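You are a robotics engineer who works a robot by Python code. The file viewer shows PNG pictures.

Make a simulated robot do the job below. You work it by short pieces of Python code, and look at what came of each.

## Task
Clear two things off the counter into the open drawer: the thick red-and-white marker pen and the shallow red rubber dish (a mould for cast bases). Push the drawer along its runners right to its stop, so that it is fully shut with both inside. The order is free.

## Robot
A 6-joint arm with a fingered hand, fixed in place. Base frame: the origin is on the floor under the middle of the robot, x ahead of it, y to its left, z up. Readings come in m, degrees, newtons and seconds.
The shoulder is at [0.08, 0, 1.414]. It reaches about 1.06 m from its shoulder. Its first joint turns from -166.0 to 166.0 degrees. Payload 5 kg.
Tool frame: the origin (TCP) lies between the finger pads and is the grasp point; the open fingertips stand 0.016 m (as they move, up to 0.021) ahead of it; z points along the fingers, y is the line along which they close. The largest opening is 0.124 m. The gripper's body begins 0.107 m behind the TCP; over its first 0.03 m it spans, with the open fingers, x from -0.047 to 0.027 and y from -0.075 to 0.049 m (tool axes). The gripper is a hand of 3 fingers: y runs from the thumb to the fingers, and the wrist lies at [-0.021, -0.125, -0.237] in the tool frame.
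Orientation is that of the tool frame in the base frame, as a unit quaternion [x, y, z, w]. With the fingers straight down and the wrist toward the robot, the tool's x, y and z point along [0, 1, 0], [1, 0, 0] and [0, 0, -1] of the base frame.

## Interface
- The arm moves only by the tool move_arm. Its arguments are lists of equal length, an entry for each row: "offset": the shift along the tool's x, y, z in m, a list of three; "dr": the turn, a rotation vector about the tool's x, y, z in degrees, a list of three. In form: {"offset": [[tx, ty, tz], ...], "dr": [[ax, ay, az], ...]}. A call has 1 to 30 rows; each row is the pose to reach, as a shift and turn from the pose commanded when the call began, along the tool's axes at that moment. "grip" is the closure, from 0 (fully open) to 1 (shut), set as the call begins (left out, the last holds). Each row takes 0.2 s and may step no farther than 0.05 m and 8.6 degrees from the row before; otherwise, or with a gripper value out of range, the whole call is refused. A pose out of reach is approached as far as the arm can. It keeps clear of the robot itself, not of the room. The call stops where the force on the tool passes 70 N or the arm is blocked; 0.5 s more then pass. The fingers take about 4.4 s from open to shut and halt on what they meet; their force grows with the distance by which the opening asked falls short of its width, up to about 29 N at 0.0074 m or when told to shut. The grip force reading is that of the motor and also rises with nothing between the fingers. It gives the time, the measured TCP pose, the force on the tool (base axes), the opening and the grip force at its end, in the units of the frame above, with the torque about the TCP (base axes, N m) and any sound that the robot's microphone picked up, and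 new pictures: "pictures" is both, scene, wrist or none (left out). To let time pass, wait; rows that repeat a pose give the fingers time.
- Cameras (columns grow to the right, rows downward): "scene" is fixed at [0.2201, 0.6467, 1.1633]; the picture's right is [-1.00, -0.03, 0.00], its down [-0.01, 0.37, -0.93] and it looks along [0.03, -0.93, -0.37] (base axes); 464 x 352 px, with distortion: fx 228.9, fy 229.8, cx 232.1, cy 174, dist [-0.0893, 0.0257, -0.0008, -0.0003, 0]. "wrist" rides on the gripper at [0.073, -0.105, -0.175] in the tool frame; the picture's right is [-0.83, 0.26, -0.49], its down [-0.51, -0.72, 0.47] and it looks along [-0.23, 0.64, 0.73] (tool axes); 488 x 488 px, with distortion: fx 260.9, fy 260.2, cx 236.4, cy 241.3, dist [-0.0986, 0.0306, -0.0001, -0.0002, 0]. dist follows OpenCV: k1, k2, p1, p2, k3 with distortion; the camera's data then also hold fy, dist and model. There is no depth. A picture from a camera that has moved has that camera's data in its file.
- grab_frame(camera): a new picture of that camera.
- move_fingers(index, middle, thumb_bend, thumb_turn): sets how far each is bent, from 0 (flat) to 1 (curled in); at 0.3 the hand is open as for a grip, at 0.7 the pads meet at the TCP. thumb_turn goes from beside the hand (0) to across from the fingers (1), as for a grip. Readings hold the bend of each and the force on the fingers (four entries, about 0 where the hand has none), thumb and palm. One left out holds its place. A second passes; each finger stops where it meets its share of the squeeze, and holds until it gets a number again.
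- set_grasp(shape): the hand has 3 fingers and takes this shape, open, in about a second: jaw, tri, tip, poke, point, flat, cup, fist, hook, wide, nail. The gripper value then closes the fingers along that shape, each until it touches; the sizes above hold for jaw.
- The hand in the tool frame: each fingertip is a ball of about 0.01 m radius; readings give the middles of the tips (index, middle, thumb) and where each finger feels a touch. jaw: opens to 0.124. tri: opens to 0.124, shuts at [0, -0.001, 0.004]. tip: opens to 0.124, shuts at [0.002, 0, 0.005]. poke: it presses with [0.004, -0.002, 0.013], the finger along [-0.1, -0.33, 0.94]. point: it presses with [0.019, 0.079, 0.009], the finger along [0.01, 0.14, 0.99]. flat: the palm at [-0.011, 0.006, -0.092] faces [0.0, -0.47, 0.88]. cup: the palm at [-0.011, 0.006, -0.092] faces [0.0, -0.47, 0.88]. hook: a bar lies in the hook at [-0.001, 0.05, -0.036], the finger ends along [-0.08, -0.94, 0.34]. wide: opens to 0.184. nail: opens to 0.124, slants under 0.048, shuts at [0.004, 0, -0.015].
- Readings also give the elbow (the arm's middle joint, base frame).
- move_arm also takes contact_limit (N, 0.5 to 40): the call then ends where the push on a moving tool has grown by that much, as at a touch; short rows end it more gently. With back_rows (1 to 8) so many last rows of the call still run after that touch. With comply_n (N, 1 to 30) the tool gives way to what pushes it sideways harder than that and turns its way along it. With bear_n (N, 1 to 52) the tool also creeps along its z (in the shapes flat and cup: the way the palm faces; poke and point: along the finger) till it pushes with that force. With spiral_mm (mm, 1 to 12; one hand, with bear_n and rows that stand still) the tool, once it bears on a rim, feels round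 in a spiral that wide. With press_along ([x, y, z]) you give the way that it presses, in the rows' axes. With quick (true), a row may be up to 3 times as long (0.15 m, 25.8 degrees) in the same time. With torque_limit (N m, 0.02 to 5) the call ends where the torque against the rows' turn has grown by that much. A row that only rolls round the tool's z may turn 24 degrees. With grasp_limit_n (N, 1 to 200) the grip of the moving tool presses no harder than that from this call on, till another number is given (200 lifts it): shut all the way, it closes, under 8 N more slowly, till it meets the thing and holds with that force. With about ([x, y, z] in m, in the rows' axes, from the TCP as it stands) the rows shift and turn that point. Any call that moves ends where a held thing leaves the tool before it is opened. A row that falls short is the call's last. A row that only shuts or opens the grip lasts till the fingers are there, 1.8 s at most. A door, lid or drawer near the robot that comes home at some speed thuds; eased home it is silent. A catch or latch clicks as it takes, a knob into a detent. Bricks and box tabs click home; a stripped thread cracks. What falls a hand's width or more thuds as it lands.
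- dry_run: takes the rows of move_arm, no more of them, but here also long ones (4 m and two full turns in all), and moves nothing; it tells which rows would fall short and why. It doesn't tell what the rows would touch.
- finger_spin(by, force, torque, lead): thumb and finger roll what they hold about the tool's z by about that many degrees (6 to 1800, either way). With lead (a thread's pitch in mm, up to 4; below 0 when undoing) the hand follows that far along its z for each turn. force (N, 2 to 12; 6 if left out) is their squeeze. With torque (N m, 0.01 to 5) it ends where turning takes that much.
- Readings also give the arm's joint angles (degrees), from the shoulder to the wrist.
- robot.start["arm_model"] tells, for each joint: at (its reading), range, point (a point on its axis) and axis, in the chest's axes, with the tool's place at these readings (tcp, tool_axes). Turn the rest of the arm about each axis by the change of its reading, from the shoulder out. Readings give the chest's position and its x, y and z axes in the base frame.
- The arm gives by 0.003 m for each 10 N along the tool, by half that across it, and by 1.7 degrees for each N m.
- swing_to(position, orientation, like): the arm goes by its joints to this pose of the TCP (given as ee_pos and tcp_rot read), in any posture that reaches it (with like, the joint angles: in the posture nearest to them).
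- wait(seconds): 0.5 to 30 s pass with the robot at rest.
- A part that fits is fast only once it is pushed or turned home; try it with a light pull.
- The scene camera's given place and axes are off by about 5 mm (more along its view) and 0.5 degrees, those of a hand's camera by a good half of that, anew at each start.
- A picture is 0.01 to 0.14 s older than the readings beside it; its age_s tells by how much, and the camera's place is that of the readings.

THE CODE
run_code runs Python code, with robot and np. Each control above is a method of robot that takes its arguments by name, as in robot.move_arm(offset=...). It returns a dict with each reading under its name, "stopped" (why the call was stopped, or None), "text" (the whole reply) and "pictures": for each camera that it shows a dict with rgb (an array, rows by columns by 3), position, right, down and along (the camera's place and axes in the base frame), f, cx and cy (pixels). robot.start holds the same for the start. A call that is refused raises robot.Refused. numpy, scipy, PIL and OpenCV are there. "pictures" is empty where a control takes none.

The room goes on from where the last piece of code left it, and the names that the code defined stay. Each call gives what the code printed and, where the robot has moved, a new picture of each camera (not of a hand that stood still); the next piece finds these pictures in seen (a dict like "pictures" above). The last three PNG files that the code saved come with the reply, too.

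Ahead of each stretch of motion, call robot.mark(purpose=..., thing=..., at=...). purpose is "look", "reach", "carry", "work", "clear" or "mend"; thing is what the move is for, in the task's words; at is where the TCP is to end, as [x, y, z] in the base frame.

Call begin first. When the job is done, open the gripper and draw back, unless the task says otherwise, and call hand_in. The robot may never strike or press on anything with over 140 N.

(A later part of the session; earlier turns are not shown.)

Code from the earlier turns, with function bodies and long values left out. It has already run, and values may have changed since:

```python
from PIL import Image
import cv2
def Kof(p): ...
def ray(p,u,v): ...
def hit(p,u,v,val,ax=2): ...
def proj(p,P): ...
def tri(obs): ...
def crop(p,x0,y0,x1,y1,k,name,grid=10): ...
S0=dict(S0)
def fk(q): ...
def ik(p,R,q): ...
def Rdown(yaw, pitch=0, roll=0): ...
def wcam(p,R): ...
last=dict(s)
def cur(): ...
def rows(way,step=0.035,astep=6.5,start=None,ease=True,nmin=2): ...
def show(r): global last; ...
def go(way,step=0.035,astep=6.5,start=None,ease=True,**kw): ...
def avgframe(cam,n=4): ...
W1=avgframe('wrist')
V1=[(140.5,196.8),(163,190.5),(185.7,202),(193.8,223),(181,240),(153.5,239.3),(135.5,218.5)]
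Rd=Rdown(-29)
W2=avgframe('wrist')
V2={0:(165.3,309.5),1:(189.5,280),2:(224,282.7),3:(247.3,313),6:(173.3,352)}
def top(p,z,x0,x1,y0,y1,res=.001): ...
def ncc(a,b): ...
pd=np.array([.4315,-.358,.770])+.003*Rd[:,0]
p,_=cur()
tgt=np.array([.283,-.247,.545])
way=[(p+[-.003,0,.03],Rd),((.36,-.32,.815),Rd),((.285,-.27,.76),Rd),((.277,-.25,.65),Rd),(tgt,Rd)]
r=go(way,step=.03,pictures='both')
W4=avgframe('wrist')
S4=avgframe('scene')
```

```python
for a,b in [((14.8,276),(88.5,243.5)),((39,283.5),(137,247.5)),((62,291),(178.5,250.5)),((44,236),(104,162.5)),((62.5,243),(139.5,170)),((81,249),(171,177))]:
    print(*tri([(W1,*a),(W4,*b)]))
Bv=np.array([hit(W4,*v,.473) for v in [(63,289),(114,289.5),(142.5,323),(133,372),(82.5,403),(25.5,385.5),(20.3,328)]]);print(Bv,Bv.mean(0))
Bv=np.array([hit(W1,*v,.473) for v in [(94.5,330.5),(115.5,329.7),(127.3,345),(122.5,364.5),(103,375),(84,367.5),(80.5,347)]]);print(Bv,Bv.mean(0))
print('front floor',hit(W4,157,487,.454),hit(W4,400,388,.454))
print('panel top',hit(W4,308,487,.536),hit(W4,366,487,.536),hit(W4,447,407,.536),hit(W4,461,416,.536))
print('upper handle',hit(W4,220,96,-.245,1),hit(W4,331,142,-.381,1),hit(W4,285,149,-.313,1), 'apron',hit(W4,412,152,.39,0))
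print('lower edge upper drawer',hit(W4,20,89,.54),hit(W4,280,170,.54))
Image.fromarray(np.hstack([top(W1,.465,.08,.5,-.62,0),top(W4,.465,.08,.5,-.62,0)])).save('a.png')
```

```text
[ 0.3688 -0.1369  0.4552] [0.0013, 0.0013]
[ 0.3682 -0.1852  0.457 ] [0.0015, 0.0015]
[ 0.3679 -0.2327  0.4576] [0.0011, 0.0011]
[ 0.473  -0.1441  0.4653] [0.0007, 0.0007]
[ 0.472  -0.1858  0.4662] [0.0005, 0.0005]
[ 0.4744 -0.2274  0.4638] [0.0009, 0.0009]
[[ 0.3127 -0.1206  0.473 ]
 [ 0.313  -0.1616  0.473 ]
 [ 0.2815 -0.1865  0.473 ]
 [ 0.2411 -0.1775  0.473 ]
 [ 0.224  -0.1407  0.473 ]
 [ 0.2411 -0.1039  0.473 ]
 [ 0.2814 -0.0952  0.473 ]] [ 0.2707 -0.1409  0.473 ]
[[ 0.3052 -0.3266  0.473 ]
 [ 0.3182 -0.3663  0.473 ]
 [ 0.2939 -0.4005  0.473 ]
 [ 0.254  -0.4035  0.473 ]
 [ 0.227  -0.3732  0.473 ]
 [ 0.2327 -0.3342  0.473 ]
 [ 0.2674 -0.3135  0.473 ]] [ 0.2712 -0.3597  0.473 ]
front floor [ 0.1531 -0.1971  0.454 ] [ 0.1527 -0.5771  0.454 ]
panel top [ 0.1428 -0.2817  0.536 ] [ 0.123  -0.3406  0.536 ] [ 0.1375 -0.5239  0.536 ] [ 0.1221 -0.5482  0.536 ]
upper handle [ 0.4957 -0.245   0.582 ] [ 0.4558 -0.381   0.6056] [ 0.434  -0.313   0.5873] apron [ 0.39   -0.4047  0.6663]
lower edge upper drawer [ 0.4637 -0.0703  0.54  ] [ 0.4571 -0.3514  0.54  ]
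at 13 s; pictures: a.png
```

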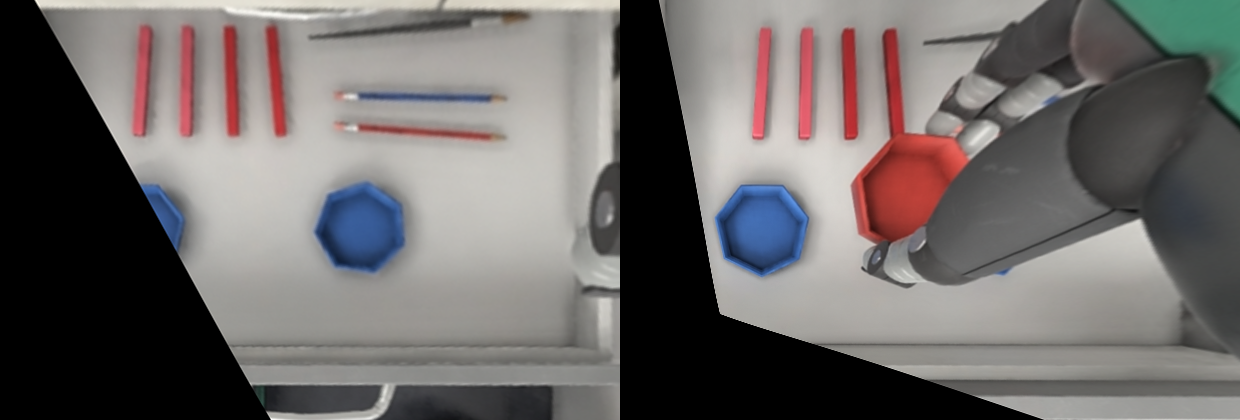

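```python
tgt=np.array([.292,-.2475,.468])
robot.mark(purpose='carry',thing='shallow red rubber dish',at=[.292,-.2475,.475])
r=go([(tgt+[0,0,.035],Rd),(tgt,Rd)],step=.01,contact_limit=2.5,pictures='wrist')
```

```text
t: 16.6
ee_pos: [0.2927, -0.2489, 0.4748]
tcp_rot: [0.863, 0.505, 0.001, 0.002]
contact_force: [-0.1, -0.7, 0.4]
ft_torque: [-0.05, 0.02, 0.01]
grip_width: 0.0856
grasp_force: 9.1
shape: jaw
bend: [0.43, 0.43, 0.42, 0.99]
finger forces: [5.9, 2.6, 0.0, 0.1, 8.4, 0.1]
fingertips: [[0.0095, 0.0515, 0.0048], [-0.015, 0.051, 0.0045], [0.0, -0.0545, 0.0045]]
touch: [[0.0094, 0.0436, 0.0028], [-0.012, 0.044, 0.0037], [-0.0001, -0.0454, 0.0008]]
joint angles: [65.7, -7.0, 0.0, 52.9, 56.9, -25.3, -84.7]
elbow: [0.0743, 0.0085, 0.9969]
joints allow a turn about the tool's z of: [10.0, -60.0]
chest position: [0.0, 0.0004, 1.4126]
chest axes: [[1.0, -0.0002, 0.0], [0.0002, 1.0, 0.0], [0.0, 0.0, 1.0]]
stopped in row 9: the force on the tool changed by as much as was asked; the commanded pose now lies on the row's line, as far along as the tool got
at 17 s; pictures: scene, wrist
```

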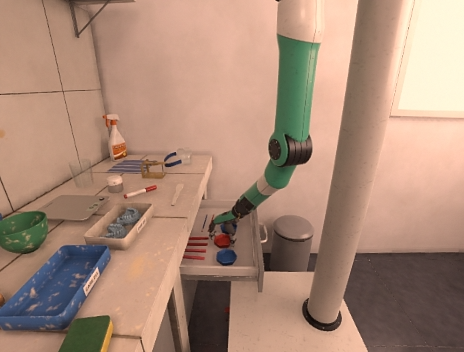

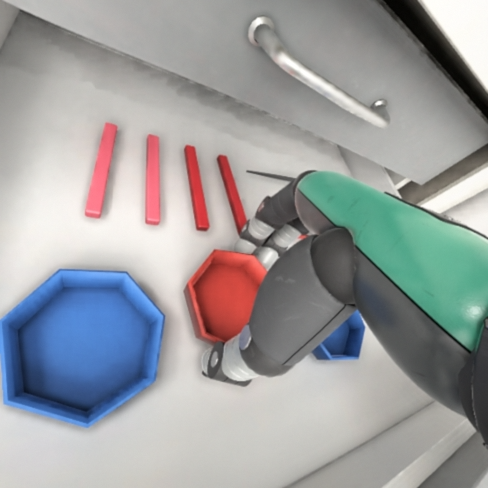

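```python
W5=r['pictures']['wrist'];p,_=cur()
robot.mark(purpose='clear',thing='shallow red rubber dish',at=[.287,-.247,.54])
r=show(robot.move_arm(offset=[[0,0,0]],dr=[[0,0,0]],grip=.16))
assert r['grip_width']>.097
r=go([(p+[0,0,.03],Rd),((.287,-.247,.54),Rd)],step=.03,pictures='wrist')
W6=r['pictures']['wrist'];crop(W6,0,0,488,488,2,'c.png',20)
Rm=Rdown(-44.6);pm=np.array([.619,-.1765,.815])+.002*Rm[:,0]
way=[((.28,-.245,.66),Rd),((.305,-.24,.78),Rdown(-32)),((.43,-.215,.84),Rdown(-38)),((.56,-.187,.84),Rdown(-43)),(pm,Rm)]
d=robot.dry_run(**rows(way,.035))['text'];print(d)
assert d.startswith('every')
robot.mark(purpose='reach',thing='thick red-and-white marker pen',at=pm.tolist())
r=go(way,step=.035,grip=.62,pictures='both')
W7=avgframe('wrist');crop(W7,100,180,340,420,5,'a.png')
Image.fromarray(np.hstack([top(w,.7595,.54,.7,-.26,-.1,.0004) for w in (W1,W2,W7)])).save('b.png')
```

```text
t: 17.7
ee_pos: [0.2926, -0.2488, 0.4753]
tcp_rot: [0.863, 0.505, 0.001, 0.002]
contact_force: [0.0, 0.5, 0.0]
mean force: [-0.07, 0.07, -0.25]
ft_torque: [0.01, 0.03, 0.0]
grip_width: 0.1036
grasp_force: 0.0
shape: jaw
bend: [0.37, 0.37, 0.37, 0.98]
finger forces: [0.1, 0.0, 0.0, 0.0, 0.0, 0.0]
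fingertips: [[0.0093, 0.0618, 0.0055], [-0.0156, 0.0616, 0.005], [-0.0007, -0.0636, 0.0037]]
joint angles: [65.7, -7.1, 0.0, 53.1, 56.7, -25.4, -84.5]
elbow: [0.0743, 0.0085, 0.9969]
joints allow a turn about the tool's z of: [10.0, -60.0]
chest position: [0.0, 0.0004, 1.4126]
chest axes: [[1.0, -0.0002, 0.0], [0.0002, 1.0, 0.0], [0.0, 0.0, 1.0]]
t: 19.1
ee_pos: [0.287, -0.2437, 0.5397]
tcp_rot: [0.863, 0.506, 0.003, -0.002]
contact_force: [0.5, 0.6, -0.3]
ft_torque: [-0.01, -0.05, 0.0]
grip_width: 0.1037
grasp_force: 0.1
shape: jaw
bend: [0.37, 0.36, 0.37, 0.98]
finger forces: [0.1, 0.0, 0.1, 0.0, 0.1, 0.0]
fingertips: [[0.0093, 0.0618, 0.0055], [-0.0156, 0.0616, 0.005], [-0.0007, -0.0636, 0.0037]]
joint angles: [66.5, -15.4, 0.0, 74.0, 40.2, -34.6, -65.9]
elbow: [0.0529, 0.0674, 1.0018]
joints allow a turn about the tool's z of: [10.0, -150.0]
chest position: [0.0, 0.0004, 1.4126]
chest axes: [[1.0, -0.0002, 0.0], [0.0002, 1.0, 0.0], [0.0, 0.0, 1.0]]
every row is in reach
fingertips at the last pose, as now bent (base frame): [[0.672, -0.212, 0.809], [0.655, -0.229, 0.809], [0.576, -0.131, 0.81]]
t: 23.1
ee_pos: [0.62, -0.1728, 0.8169]
tcp_rot: [0.921, 0.39, -0.004, -0.001]
contact_force: [0.4, 0.3, -0.2]
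ft_torque: [0.03, -0.02, -0.02]
grip_width: 0.0473
grasp_force: 0.1
shape: jaw
bend: [0.55, 0.55, 0.54, 1.0]
finger forces: [0.0, 0.0, 0.1, 0.1, 0.0, 0.1]
fingertips: [[0.0075, 0.0328, 0.0044], [-0.0153, 0.0336, 0.0056], [0.0007, -0.0342, 0.0027]]
joint angles: [13.0, 5.8, 0.0, 98.1, -19.3, -72.3, 31.7]
elbow: [0.1585, -0.0185, 1.0058]
joints allow a turn about the tool's z of: [90.0, -200.0]
chest position: [-0.0001, 0.0004, 1.4126]
chest axes: [[1.0, -0.0002, 0.0001], [0.0002, 1.0, 0.0], [-0.0001, 0.0, 1.0]]
at 23 s; pictures: scene, wrist, c.png, a.png, b.png
```

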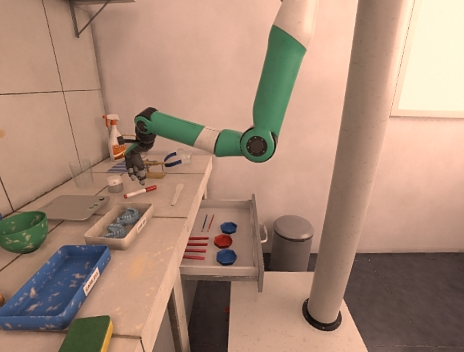

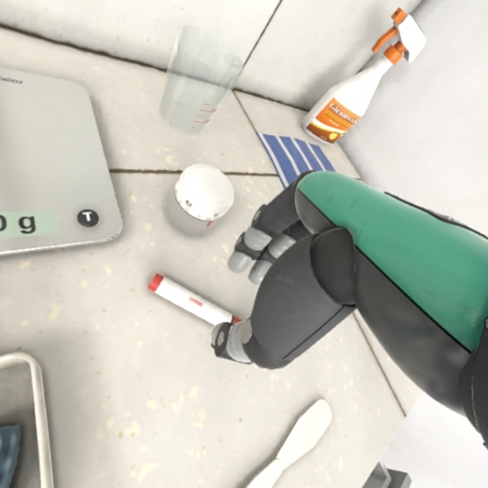

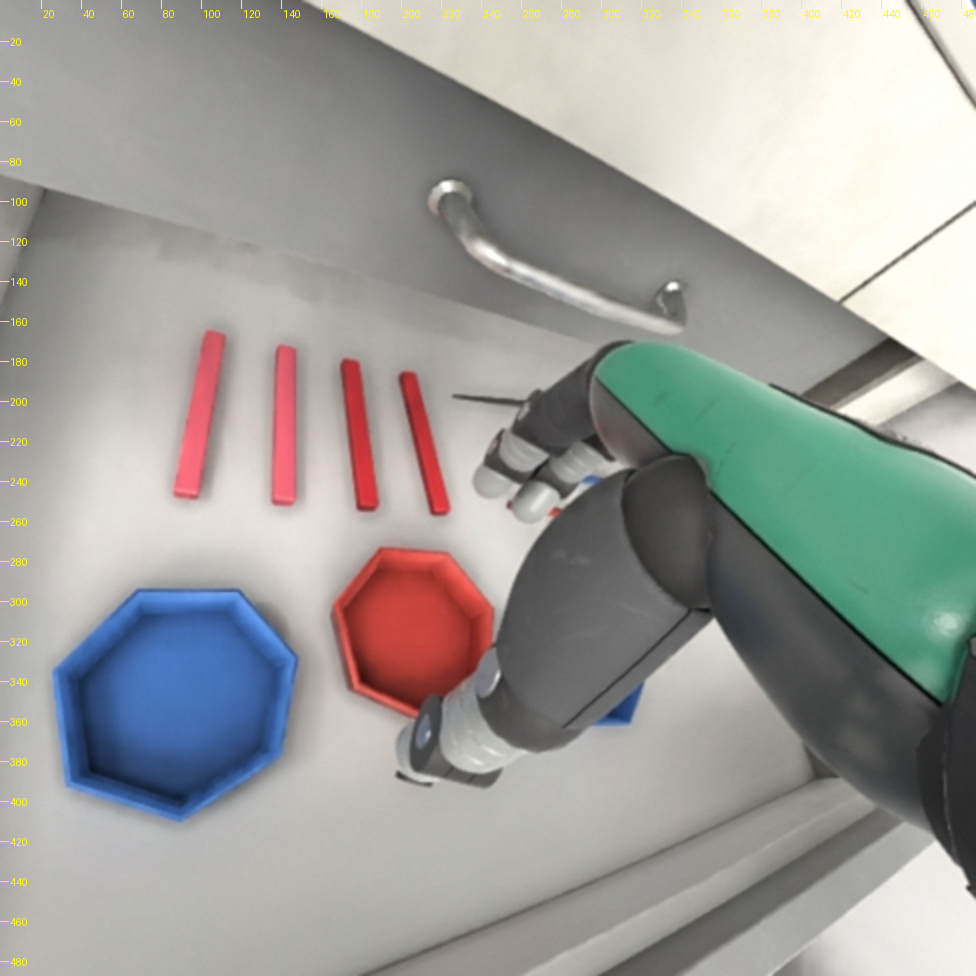

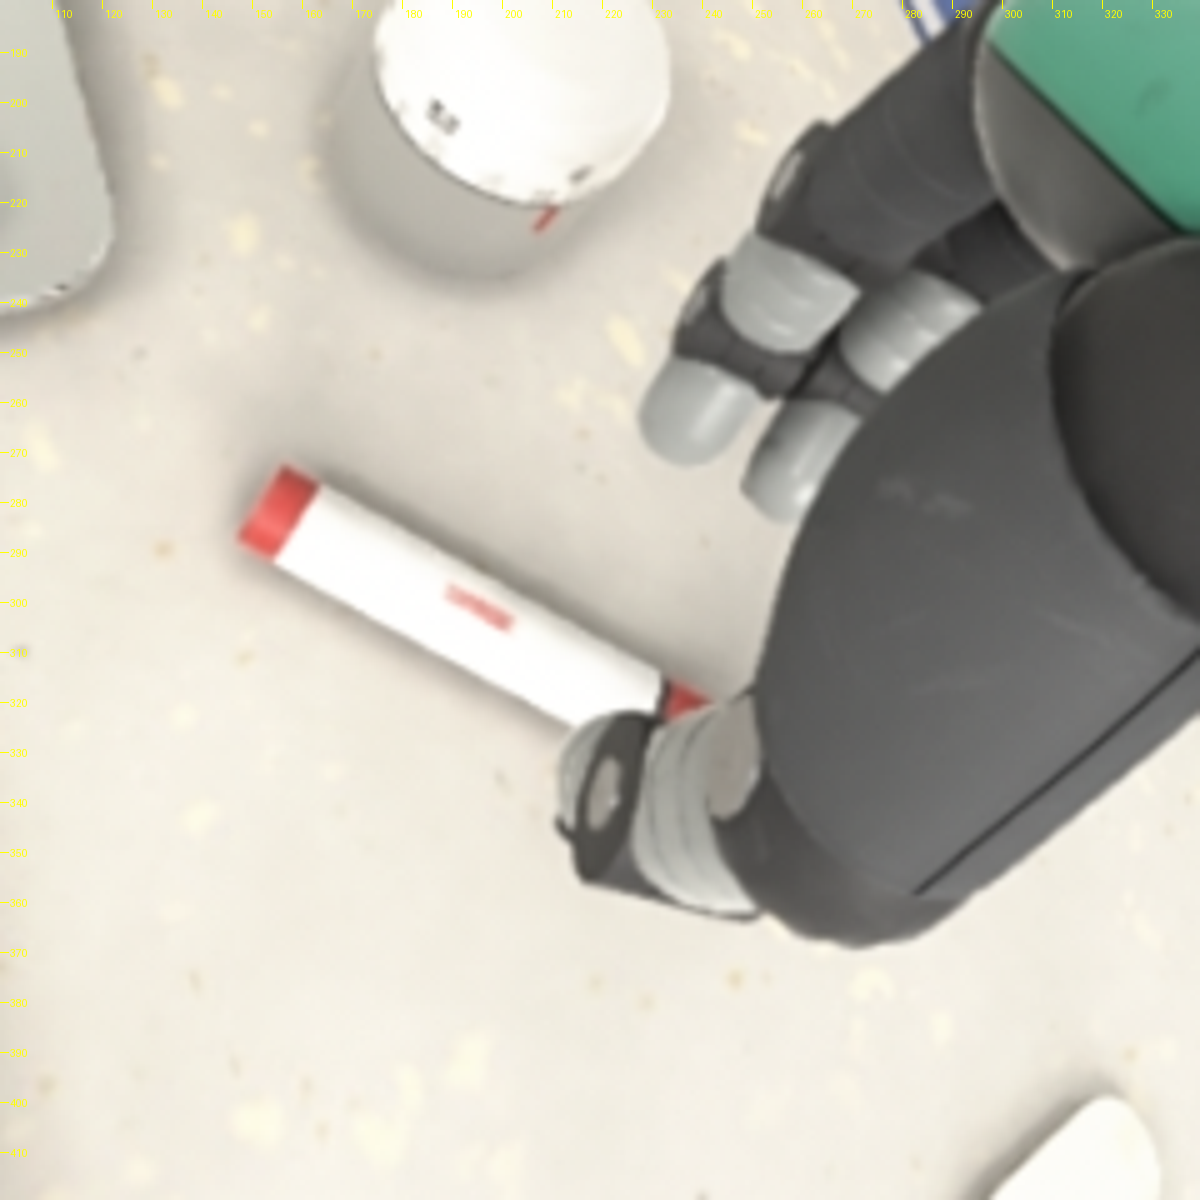

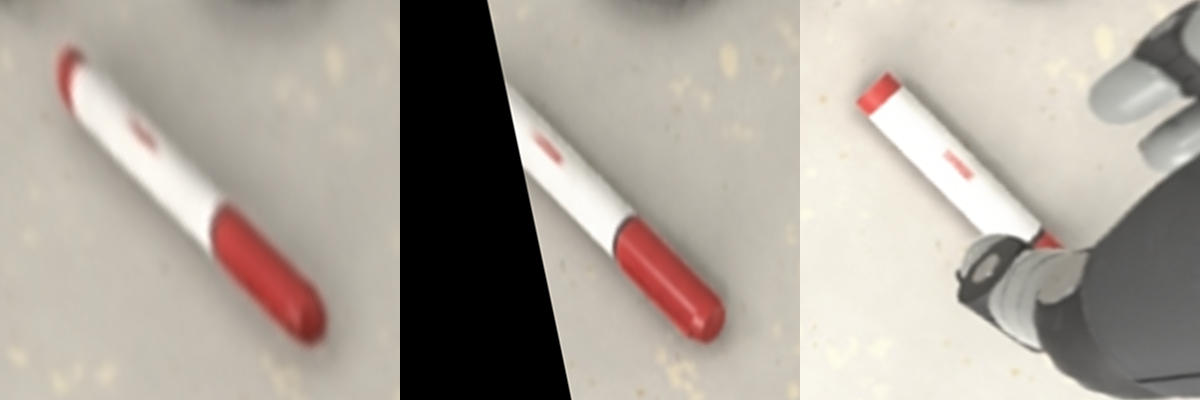

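```python
Rm=Rdown(-45.6);pm=np.array([.616,-.1775,.764])+.002*Rm[:,0]
robot.mark(purpose='reach',thing='thick red-and-white marker pen',at=(pm+[0,0,.002]).tolist())
r=go([(pm+[0,0,.025],Rm),(pm,Rm)],step=.008,contact_limit=2.5,pictures='wrist')
crop(r['pictures']['wrist'],130,190,330,390,5,'a.png')
```

```text
t: 25.9
ee_pos: [0.6194, -0.1785, 0.7658]
tcp_rot: [0.926, 0.379, 0.001, 0.001]
contact_force: [0.5, -0.3, 0.5]
ft_torque: [0.02, -0.03, -0.02]
grip_width: 0.0478
grasp_force: 0.1
shape: jaw
bend: [0.55, 0.55, 0.54, 1.0]
finger forces: [0.4, 0.0, 0.1, 0.0, 0.5, 0.0]
fingertips: [[0.0075, 0.0328, 0.0044], [-0.0153, 0.0336, 0.0056], [-0.0001, -0.0351, 0.0028]]
touch: [[0.0139, 0.0339, 0.016], -, [0.0047, -0.0383, 0.0168]]
joint angles: [13.4, 5.3, 0.0, 90.8, -20.8, -64.9, 35.9]
elbow: [0.1568, -0.0157, 1.0037]
joints allow a turn about the tool's z of: [120.0, -160.0]
chest position: [0.0, 0.0004, 1.4126]
chest axes: [[1.0, -0.0002, 0.0], [0.0002, 1.0, 0.0], [0.0, 0.0, 1.0]]
stopped in row 8: the force on the tool changed by as much as was asked; the commanded pose now lies on the row's line, as far along as the tool got
at 26 s; pictures: scene, wrist, a.png
```

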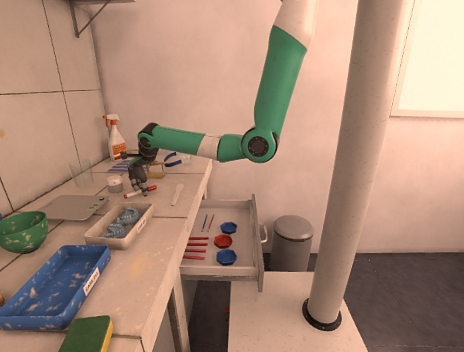

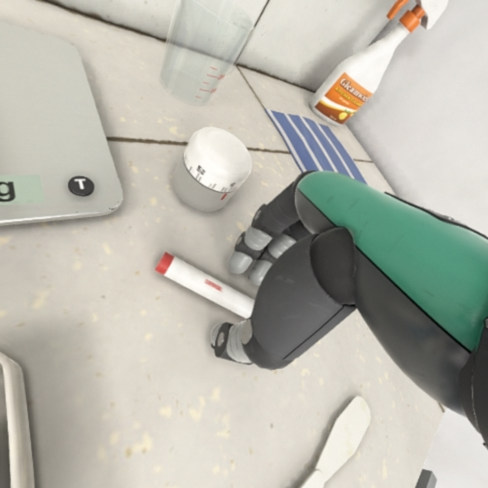

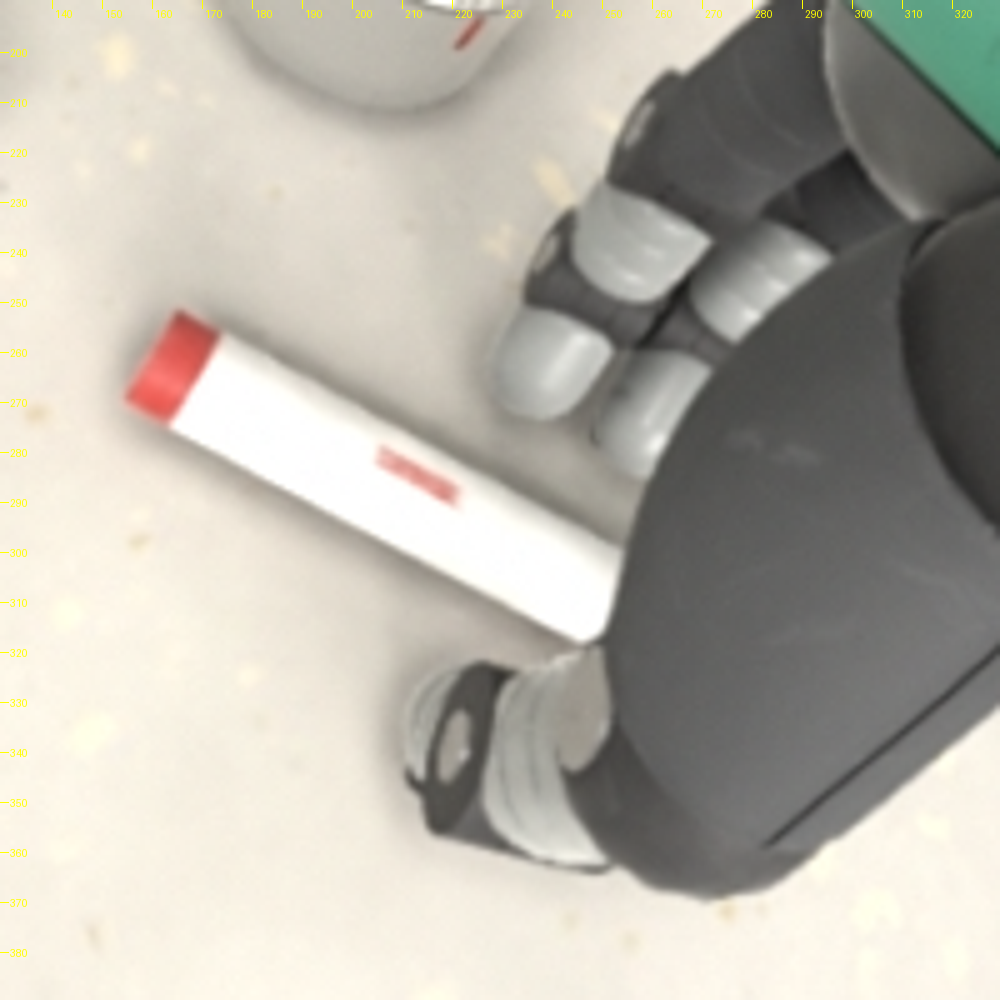

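```python
r=show(robot.move_arm(offset=[[0,0,0]],dr=[[0,0,0]],grip=1,grasp_limit_n=8,pictures='wrist'))
W8=r['pictures']['wrist'];crop(W8,130,190,330,390,5,'a.png')
S8=avgframe('scene');crop(S8,105,125,185,210,12,'b.png')
print(np.array([hit(W6,*v,.4735) for v in [(165.5,304),(189.5,273),(224,276),(246,305),(176,345)]]))
```

```text
t: 27.9
ee_pos: [0.6193, -0.1783, 0.7661]
tcp_rot: [0.926, 0.379, 0.002, 0.0]
contact_force: [0.2, 1.0, 1.2]
mean force: [-0.34, 0.42, 1.8]
ft_torque: [0.06, 0.04, 0.03]
grip_width: 0.0106
grasp_force: 7.5
shape: jaw
bend: [0.69, 0.69, 0.64, 1.0]
finger forces: [4.4, 2.0, 0.0, 0.1, 8.2, 0.1]
fingertips: [[0.0087, 0.0112, 0.0058], [-0.0158, 0.0114, 0.0053], [-0.0002, -0.0211, 0.0043]]
touch: [[0.0096, 0.0037, 0.0061], [-0.0167, 0.0043, 0.0056], [0.002, -0.0165, 0.0086]]
joint angles: [13.4, 5.3, 0.0, 90.8, -20.7, -65.0, 35.8]
elbow: [0.1583, -0.0179, 1.0045]
joints allow a turn about the tool's z of: [120.0, -160.0]
chest position: [-0.0001, 0.0004, 1.4126]
chest axes: [[1.0, -0.0002, 0.0001], [0.0002, 1.0, 0.0], [-0.0001, 0.0, 1.0]]
[[ 0.3008 -0.2028  0.4735]
 [ 0.3336 -0.2307  0.4735]
 [ 0.3311 -0.2717  0.4735]
 [ 0.2967 -0.2935  0.4735]
 [ 0.2623 -0.2097  0.4735]]
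at 28 s; pictures: scene, wrist, a.png, b.png
```

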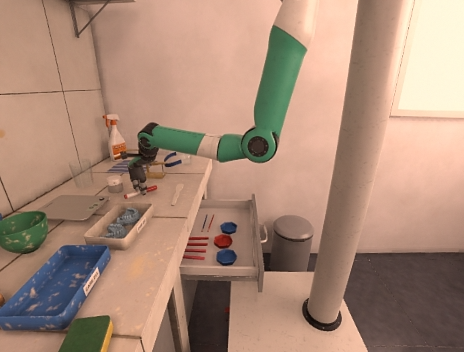

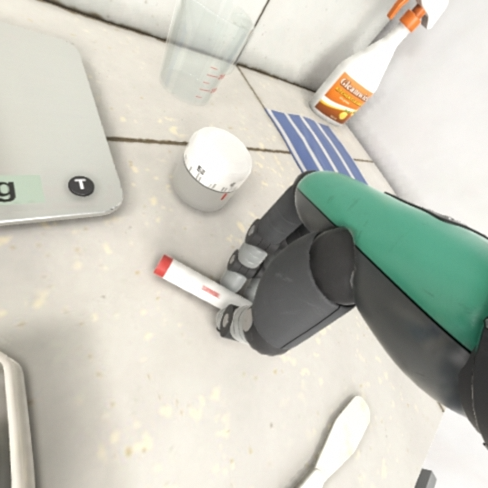

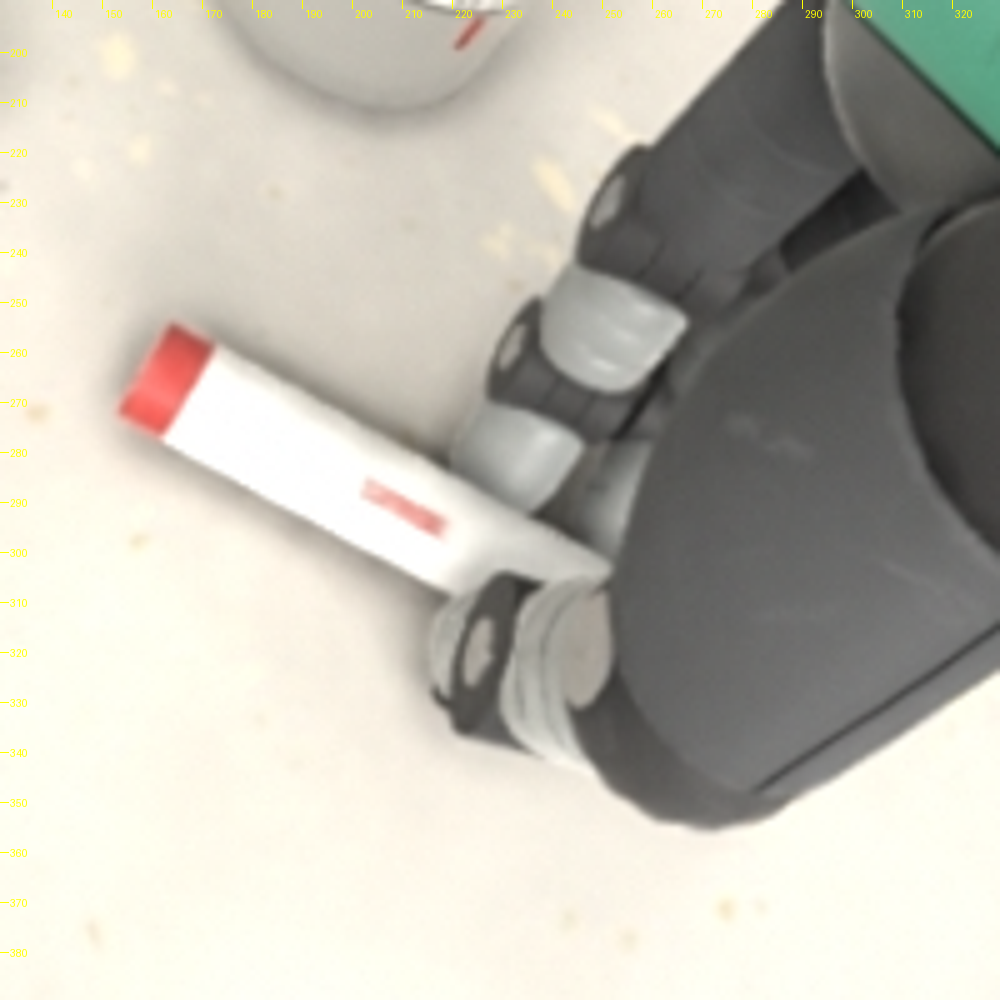

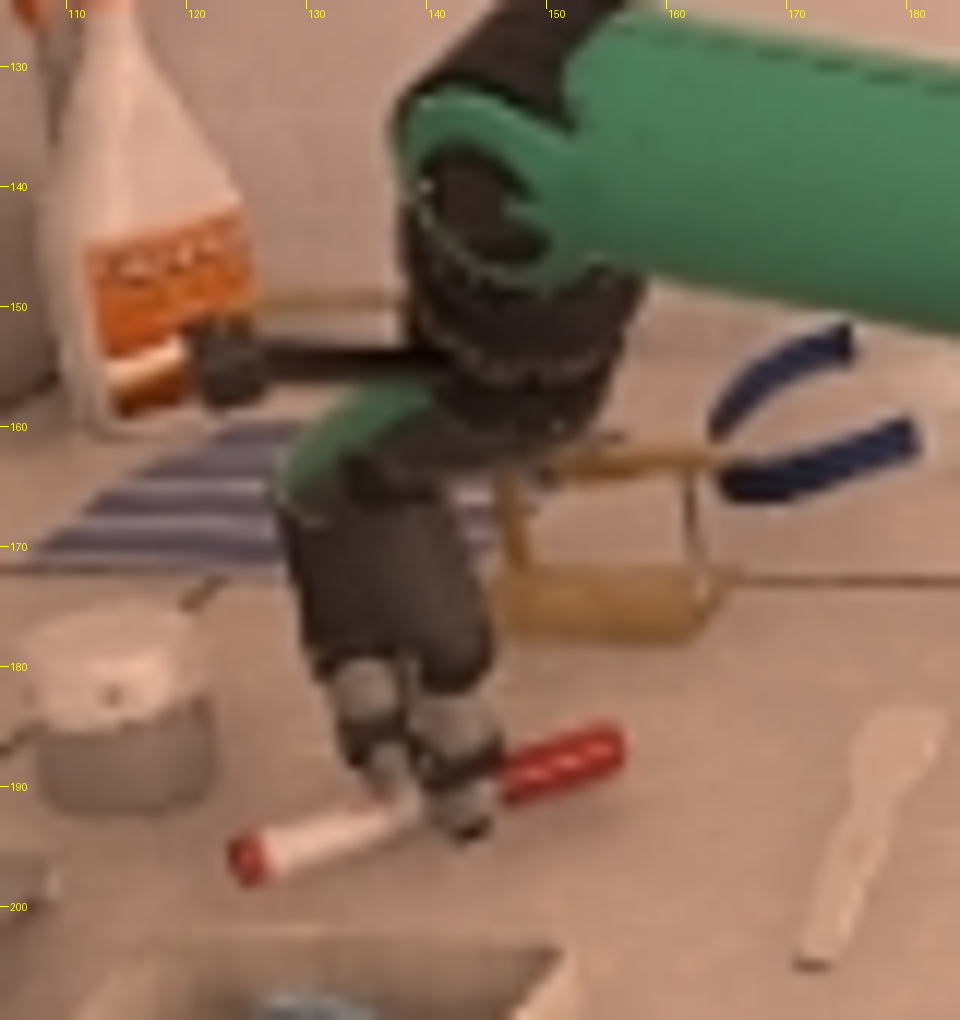

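```python
p,_=cur();Rp=Rdown(-10);tgt=np.array([.222,-.29,.55])
way=[(p+[-.004,0,.035],Rm),((.53,-.2,.835),Rdown(-38)),((.36,-.25,.82),Rdown(-24)),((.26,-.28,.73),Rdown(-14)),((.228,-.29,.62),Rp),(tgt,Rp)]
d=robot.dry_run(**rows(way,.03))['text'];print(d)
assert d.startswith('every')
robot.mark(purpose='carry',thing='thick red-and-white marker pen',at=tgt.tolist())
r=go(way,step=.03,pictures='both')
W9=avgframe('wrist');S9=avgframe('scene')
crop(W9,0,0,488,488,2,'a.png',20)
crop(S9,195,165,295,275,10,'b.png')
```

```text
every row is in reach
fingertips at the last pose, as now bent (base frame): [[0.233, -0.281, 0.545], [0.23, -0.306, 0.545], [0.2, -0.284, 0.546]]
t: 33.0
ee_pos: [0.2192, -0.2895, 0.5491]
tcp_rot: [0.769, 0.639, -0.001, 0.002]
contact_force: [-0.2, -0.7, 0.3]
ft_torque: [0.01, -0.03, -0.03]
grip_width: 0.0102
grasp_force: 7.8
shape: jaw
bend: [0.69, 0.68, 0.64, 1.0]
finger forces: [4.9, 2.5, 0.0, 0.0, 7.1, 0.1]
fingertips: [[0.0087, 0.0112, 0.0058], [-0.0158, 0.0114, 0.0053], [-0.0001, -0.0198, 0.0047]]
touch: [[0.0099, 0.0049, 0.0047], [-0.0169, 0.005, 0.0056], [-0.0004, -0.0124, 0.0055]]
joint angles: [87.6, -8.0, 0.0, 69.6, 42.8, -59.9, -98.9]
elbow: [0.081, 0.0187, 0.997]
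joints allow a turn about the tool's z of: [40.0, -110.0]
chest position: [0.0, 0.0003, 1.4126]
chest axes: [[1.0, -0.0002, 0.0], [0.0002, 1.0, 0.0001], [0.0, -0.0001, 1.0]]
at 33 s; pictures: scene, wrist, a.png, b.png
```

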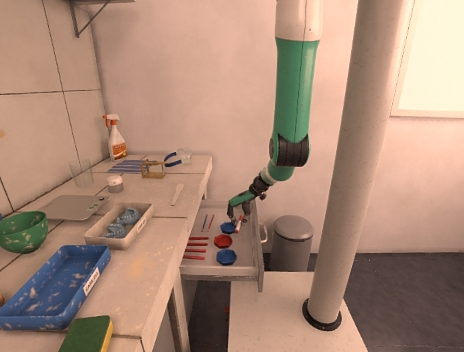

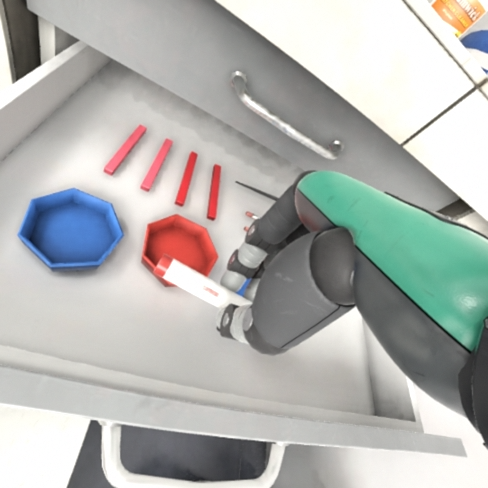

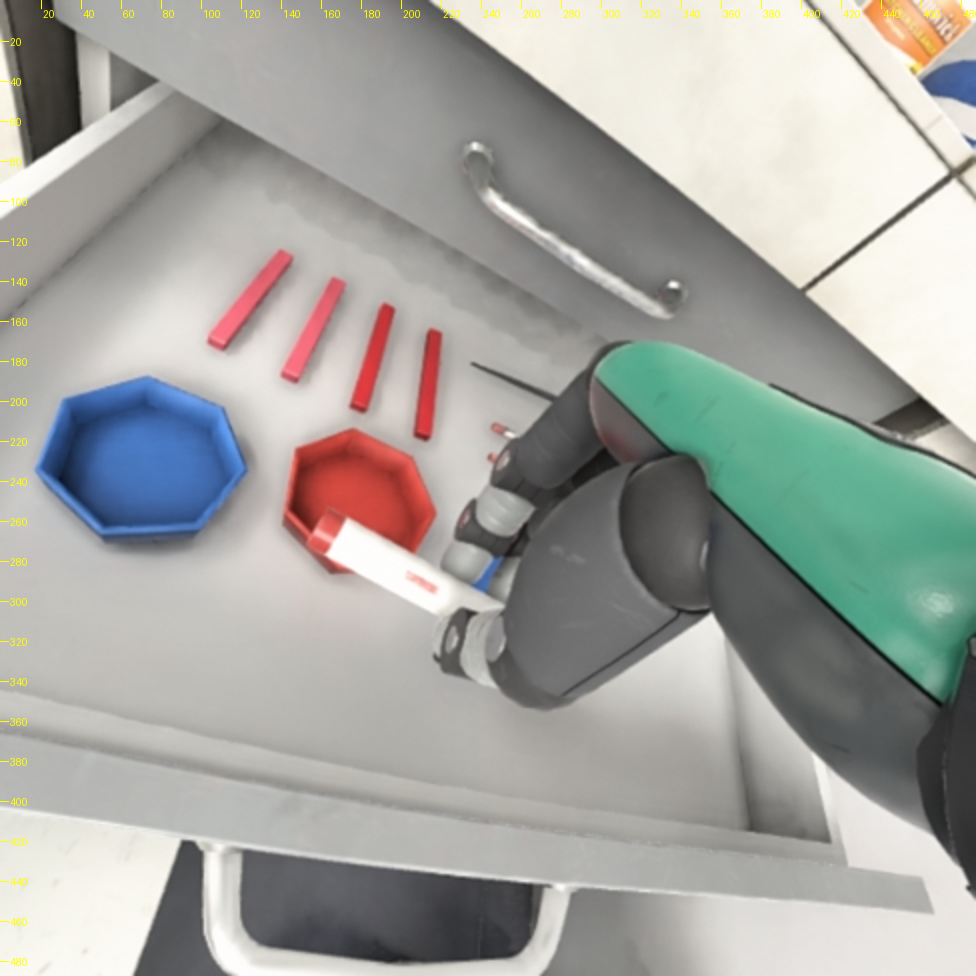

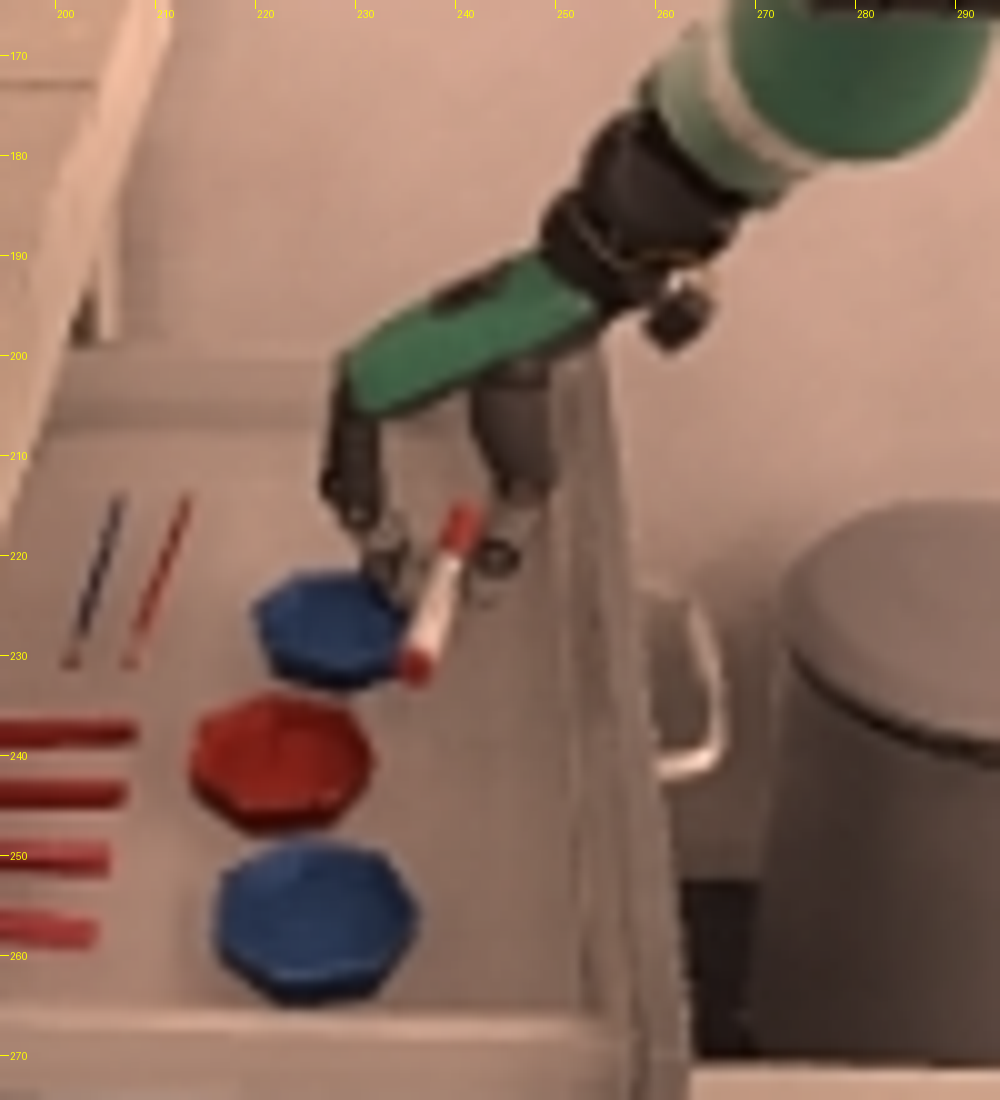

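```python
p,R=cur()
print('tips px',proj(S9,p+np.array(last['fingertips'])@R.T),proj(S9,p))
def tool_yz(cam,u,v,x=0):
    o,d=ray(cam,u,v);o=R.T@(o-p);d=R.T@d;return o+d*(x-o[0])/d[0]
for uv in [(250,211),(249.5,202),(248.3,215.5),(246.3,220.5),(244.5,224),(226.7,213),(230.5,221),(228,201),(255,196)]: print(uv,tool_yz(S9,*uv))
print('panel corners',tri([(W1,219.3,444.5),(W9,461,438.5)]),tri([(W1,219,454),(W9,467,456.5)]))
print('handle',tri([(W1,73,461),(W9,266,481)]),tri([(S0,265.8,240.5),(W9,115,478)]))
print('upper handle',tri([(W4,220,96),(W9,238.5,78),(W5,260,28)]),tri([(W4,331,143),(W9,336,146),(W5,379,105)]))
print([hit(W9,*v,.536) for v in[(0,366),(0,403),(200,405),(200,434)]])
Image.fromarray(top(W9,.4735,.05,.4,-.45,-.05,.0005)).save('a.png')
```

```text
tips px [[235.3182 223.133 ]
 [236.2774 220.2567]
 [242.0125 222.6948]] [[237.9695 221.3889]]
(250, 211) [ 0.     -0.0562 -0.0648]
(249.5, 202) [ 0.     -0.0524 -0.1117]
(248.3, 215.5) [ 0.     -0.0489 -0.0395]
(246.3, 220.5) [ 0.     -0.0402 -0.0106]
(244.5, 224) [ 0.     -0.032   0.0103]
(226.7, 213) [ 0.      0.0554 -0.0396]
(230.5, 221) [-0.      0.0369  0.0029]
(228, 201) [ 0.      0.0486 -0.1052]
(255, 196) [ 0.     -0.0763 -0.145 ]
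panel corners (array([ 0.1392, -0.6212,  0.5323]), [0.0009, 0.0009]) (array([ 0.1231, -0.624 ,  0.5307]), [0.0013, 0.0013])
handle (array([ 0.0882, -0.3739,  0.4761]), [0.0001, 0.0001]) (array([ 0.0859, -0.2437,  0.4742]), [0.0001, 0.0001])
upper handle (array([ 0.4602, -0.2303,  0.5987]), [0.0014, 0.001, 0.0018]) (array([ 0.4583, -0.3882,  0.5996]), [0.0035, 0.0025, 0.0021])
[array([ 0.1385, -0.1566,  0.536 ]), array([ 0.1227, -0.1652,  0.536 ]), array([ 0.138 , -0.2741,  0.536 ]), array([ 0.1214, -0.2773,  0.536 ])]
at 33 s; pictures: a.png
```

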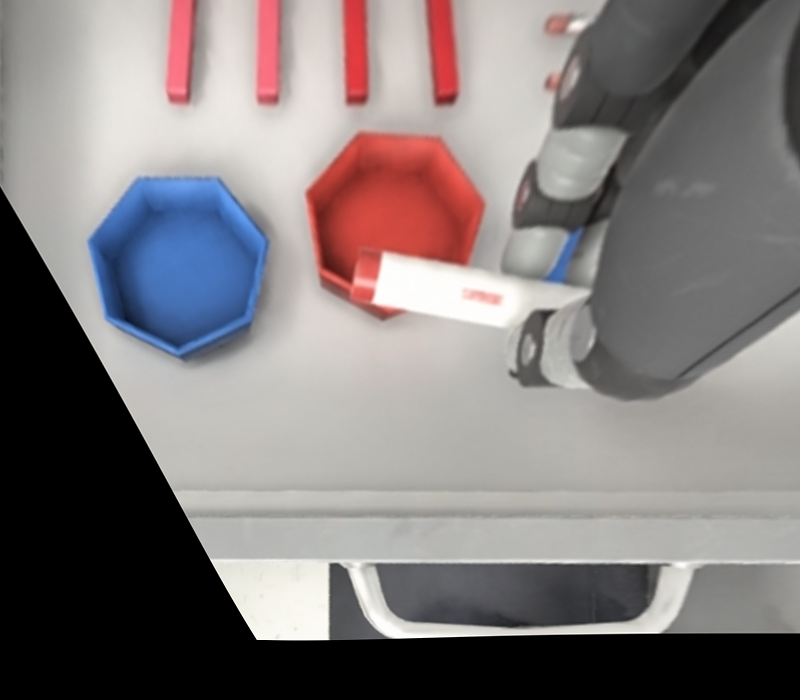

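```python
tgt=np.array([.208,-.292,.464])
robot.mark(purpose='carry',thing='thick red-and-white marker pen',at=[.208,-.292,.470])
r=go([(tgt+[0.001,0,.04],Rp),(tgt,Rp)],step=.01,contact_limit=2.5,pictures='both')
crop(r['pictures']['wrist'],100,160,360,420,4,'a.png')
crop(r['pictures']['scene'],195,175,295,275,10,'b.png')
```

```text
t: 37.1
ee_pos: [0.2101, -0.2899, 0.4713]
tcp_rot: [0.765, 0.644, 0.002, -0.001]
contact_force: [-0.4, 0.2, 1.6]
ft_torque: [0.02, 0.05, -0.03]
grip_width: 0.0076
grasp_force: 7.8
shape: jaw
bend: [0.69, 0.69, 0.65, 1.0]
finger forces: [5.0, 2.8, 0.0, 0.1, 8.6, 0.1]
fingertips: [[0.0086, 0.011, 0.005], [-0.0142, 0.0108, 0.0043], [0.0003, -0.0203, 0.0044]]
touch: [[0.008, 0.0032, 0.0075], [-0.0159, 0.0038, 0.0061], [0.0004, -0.013, 0.0073]]
joint angles: [89.1, 3.3, 0.0, 40.6, 51.3, -49.3, -115.7]
elbow: [0.0825, -0.0621, 1.0037]
joints allow a turn about the tool's z of: [50.0, -20.0]
chest position: [-0.0001, 0.0004, 1.4126]
chest axes: [[1.0, -0.0002, 0.0], [0.0002, 1.0, 0.0], [0.0, 0.0, 1.0]]
stopped in row 10: the force on the tool changed by as much as was asked; the commanded pose now lies on the row's line, as far along as the tool got
at 37 s; pictures: scene, wrist, a.png, b.png
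```

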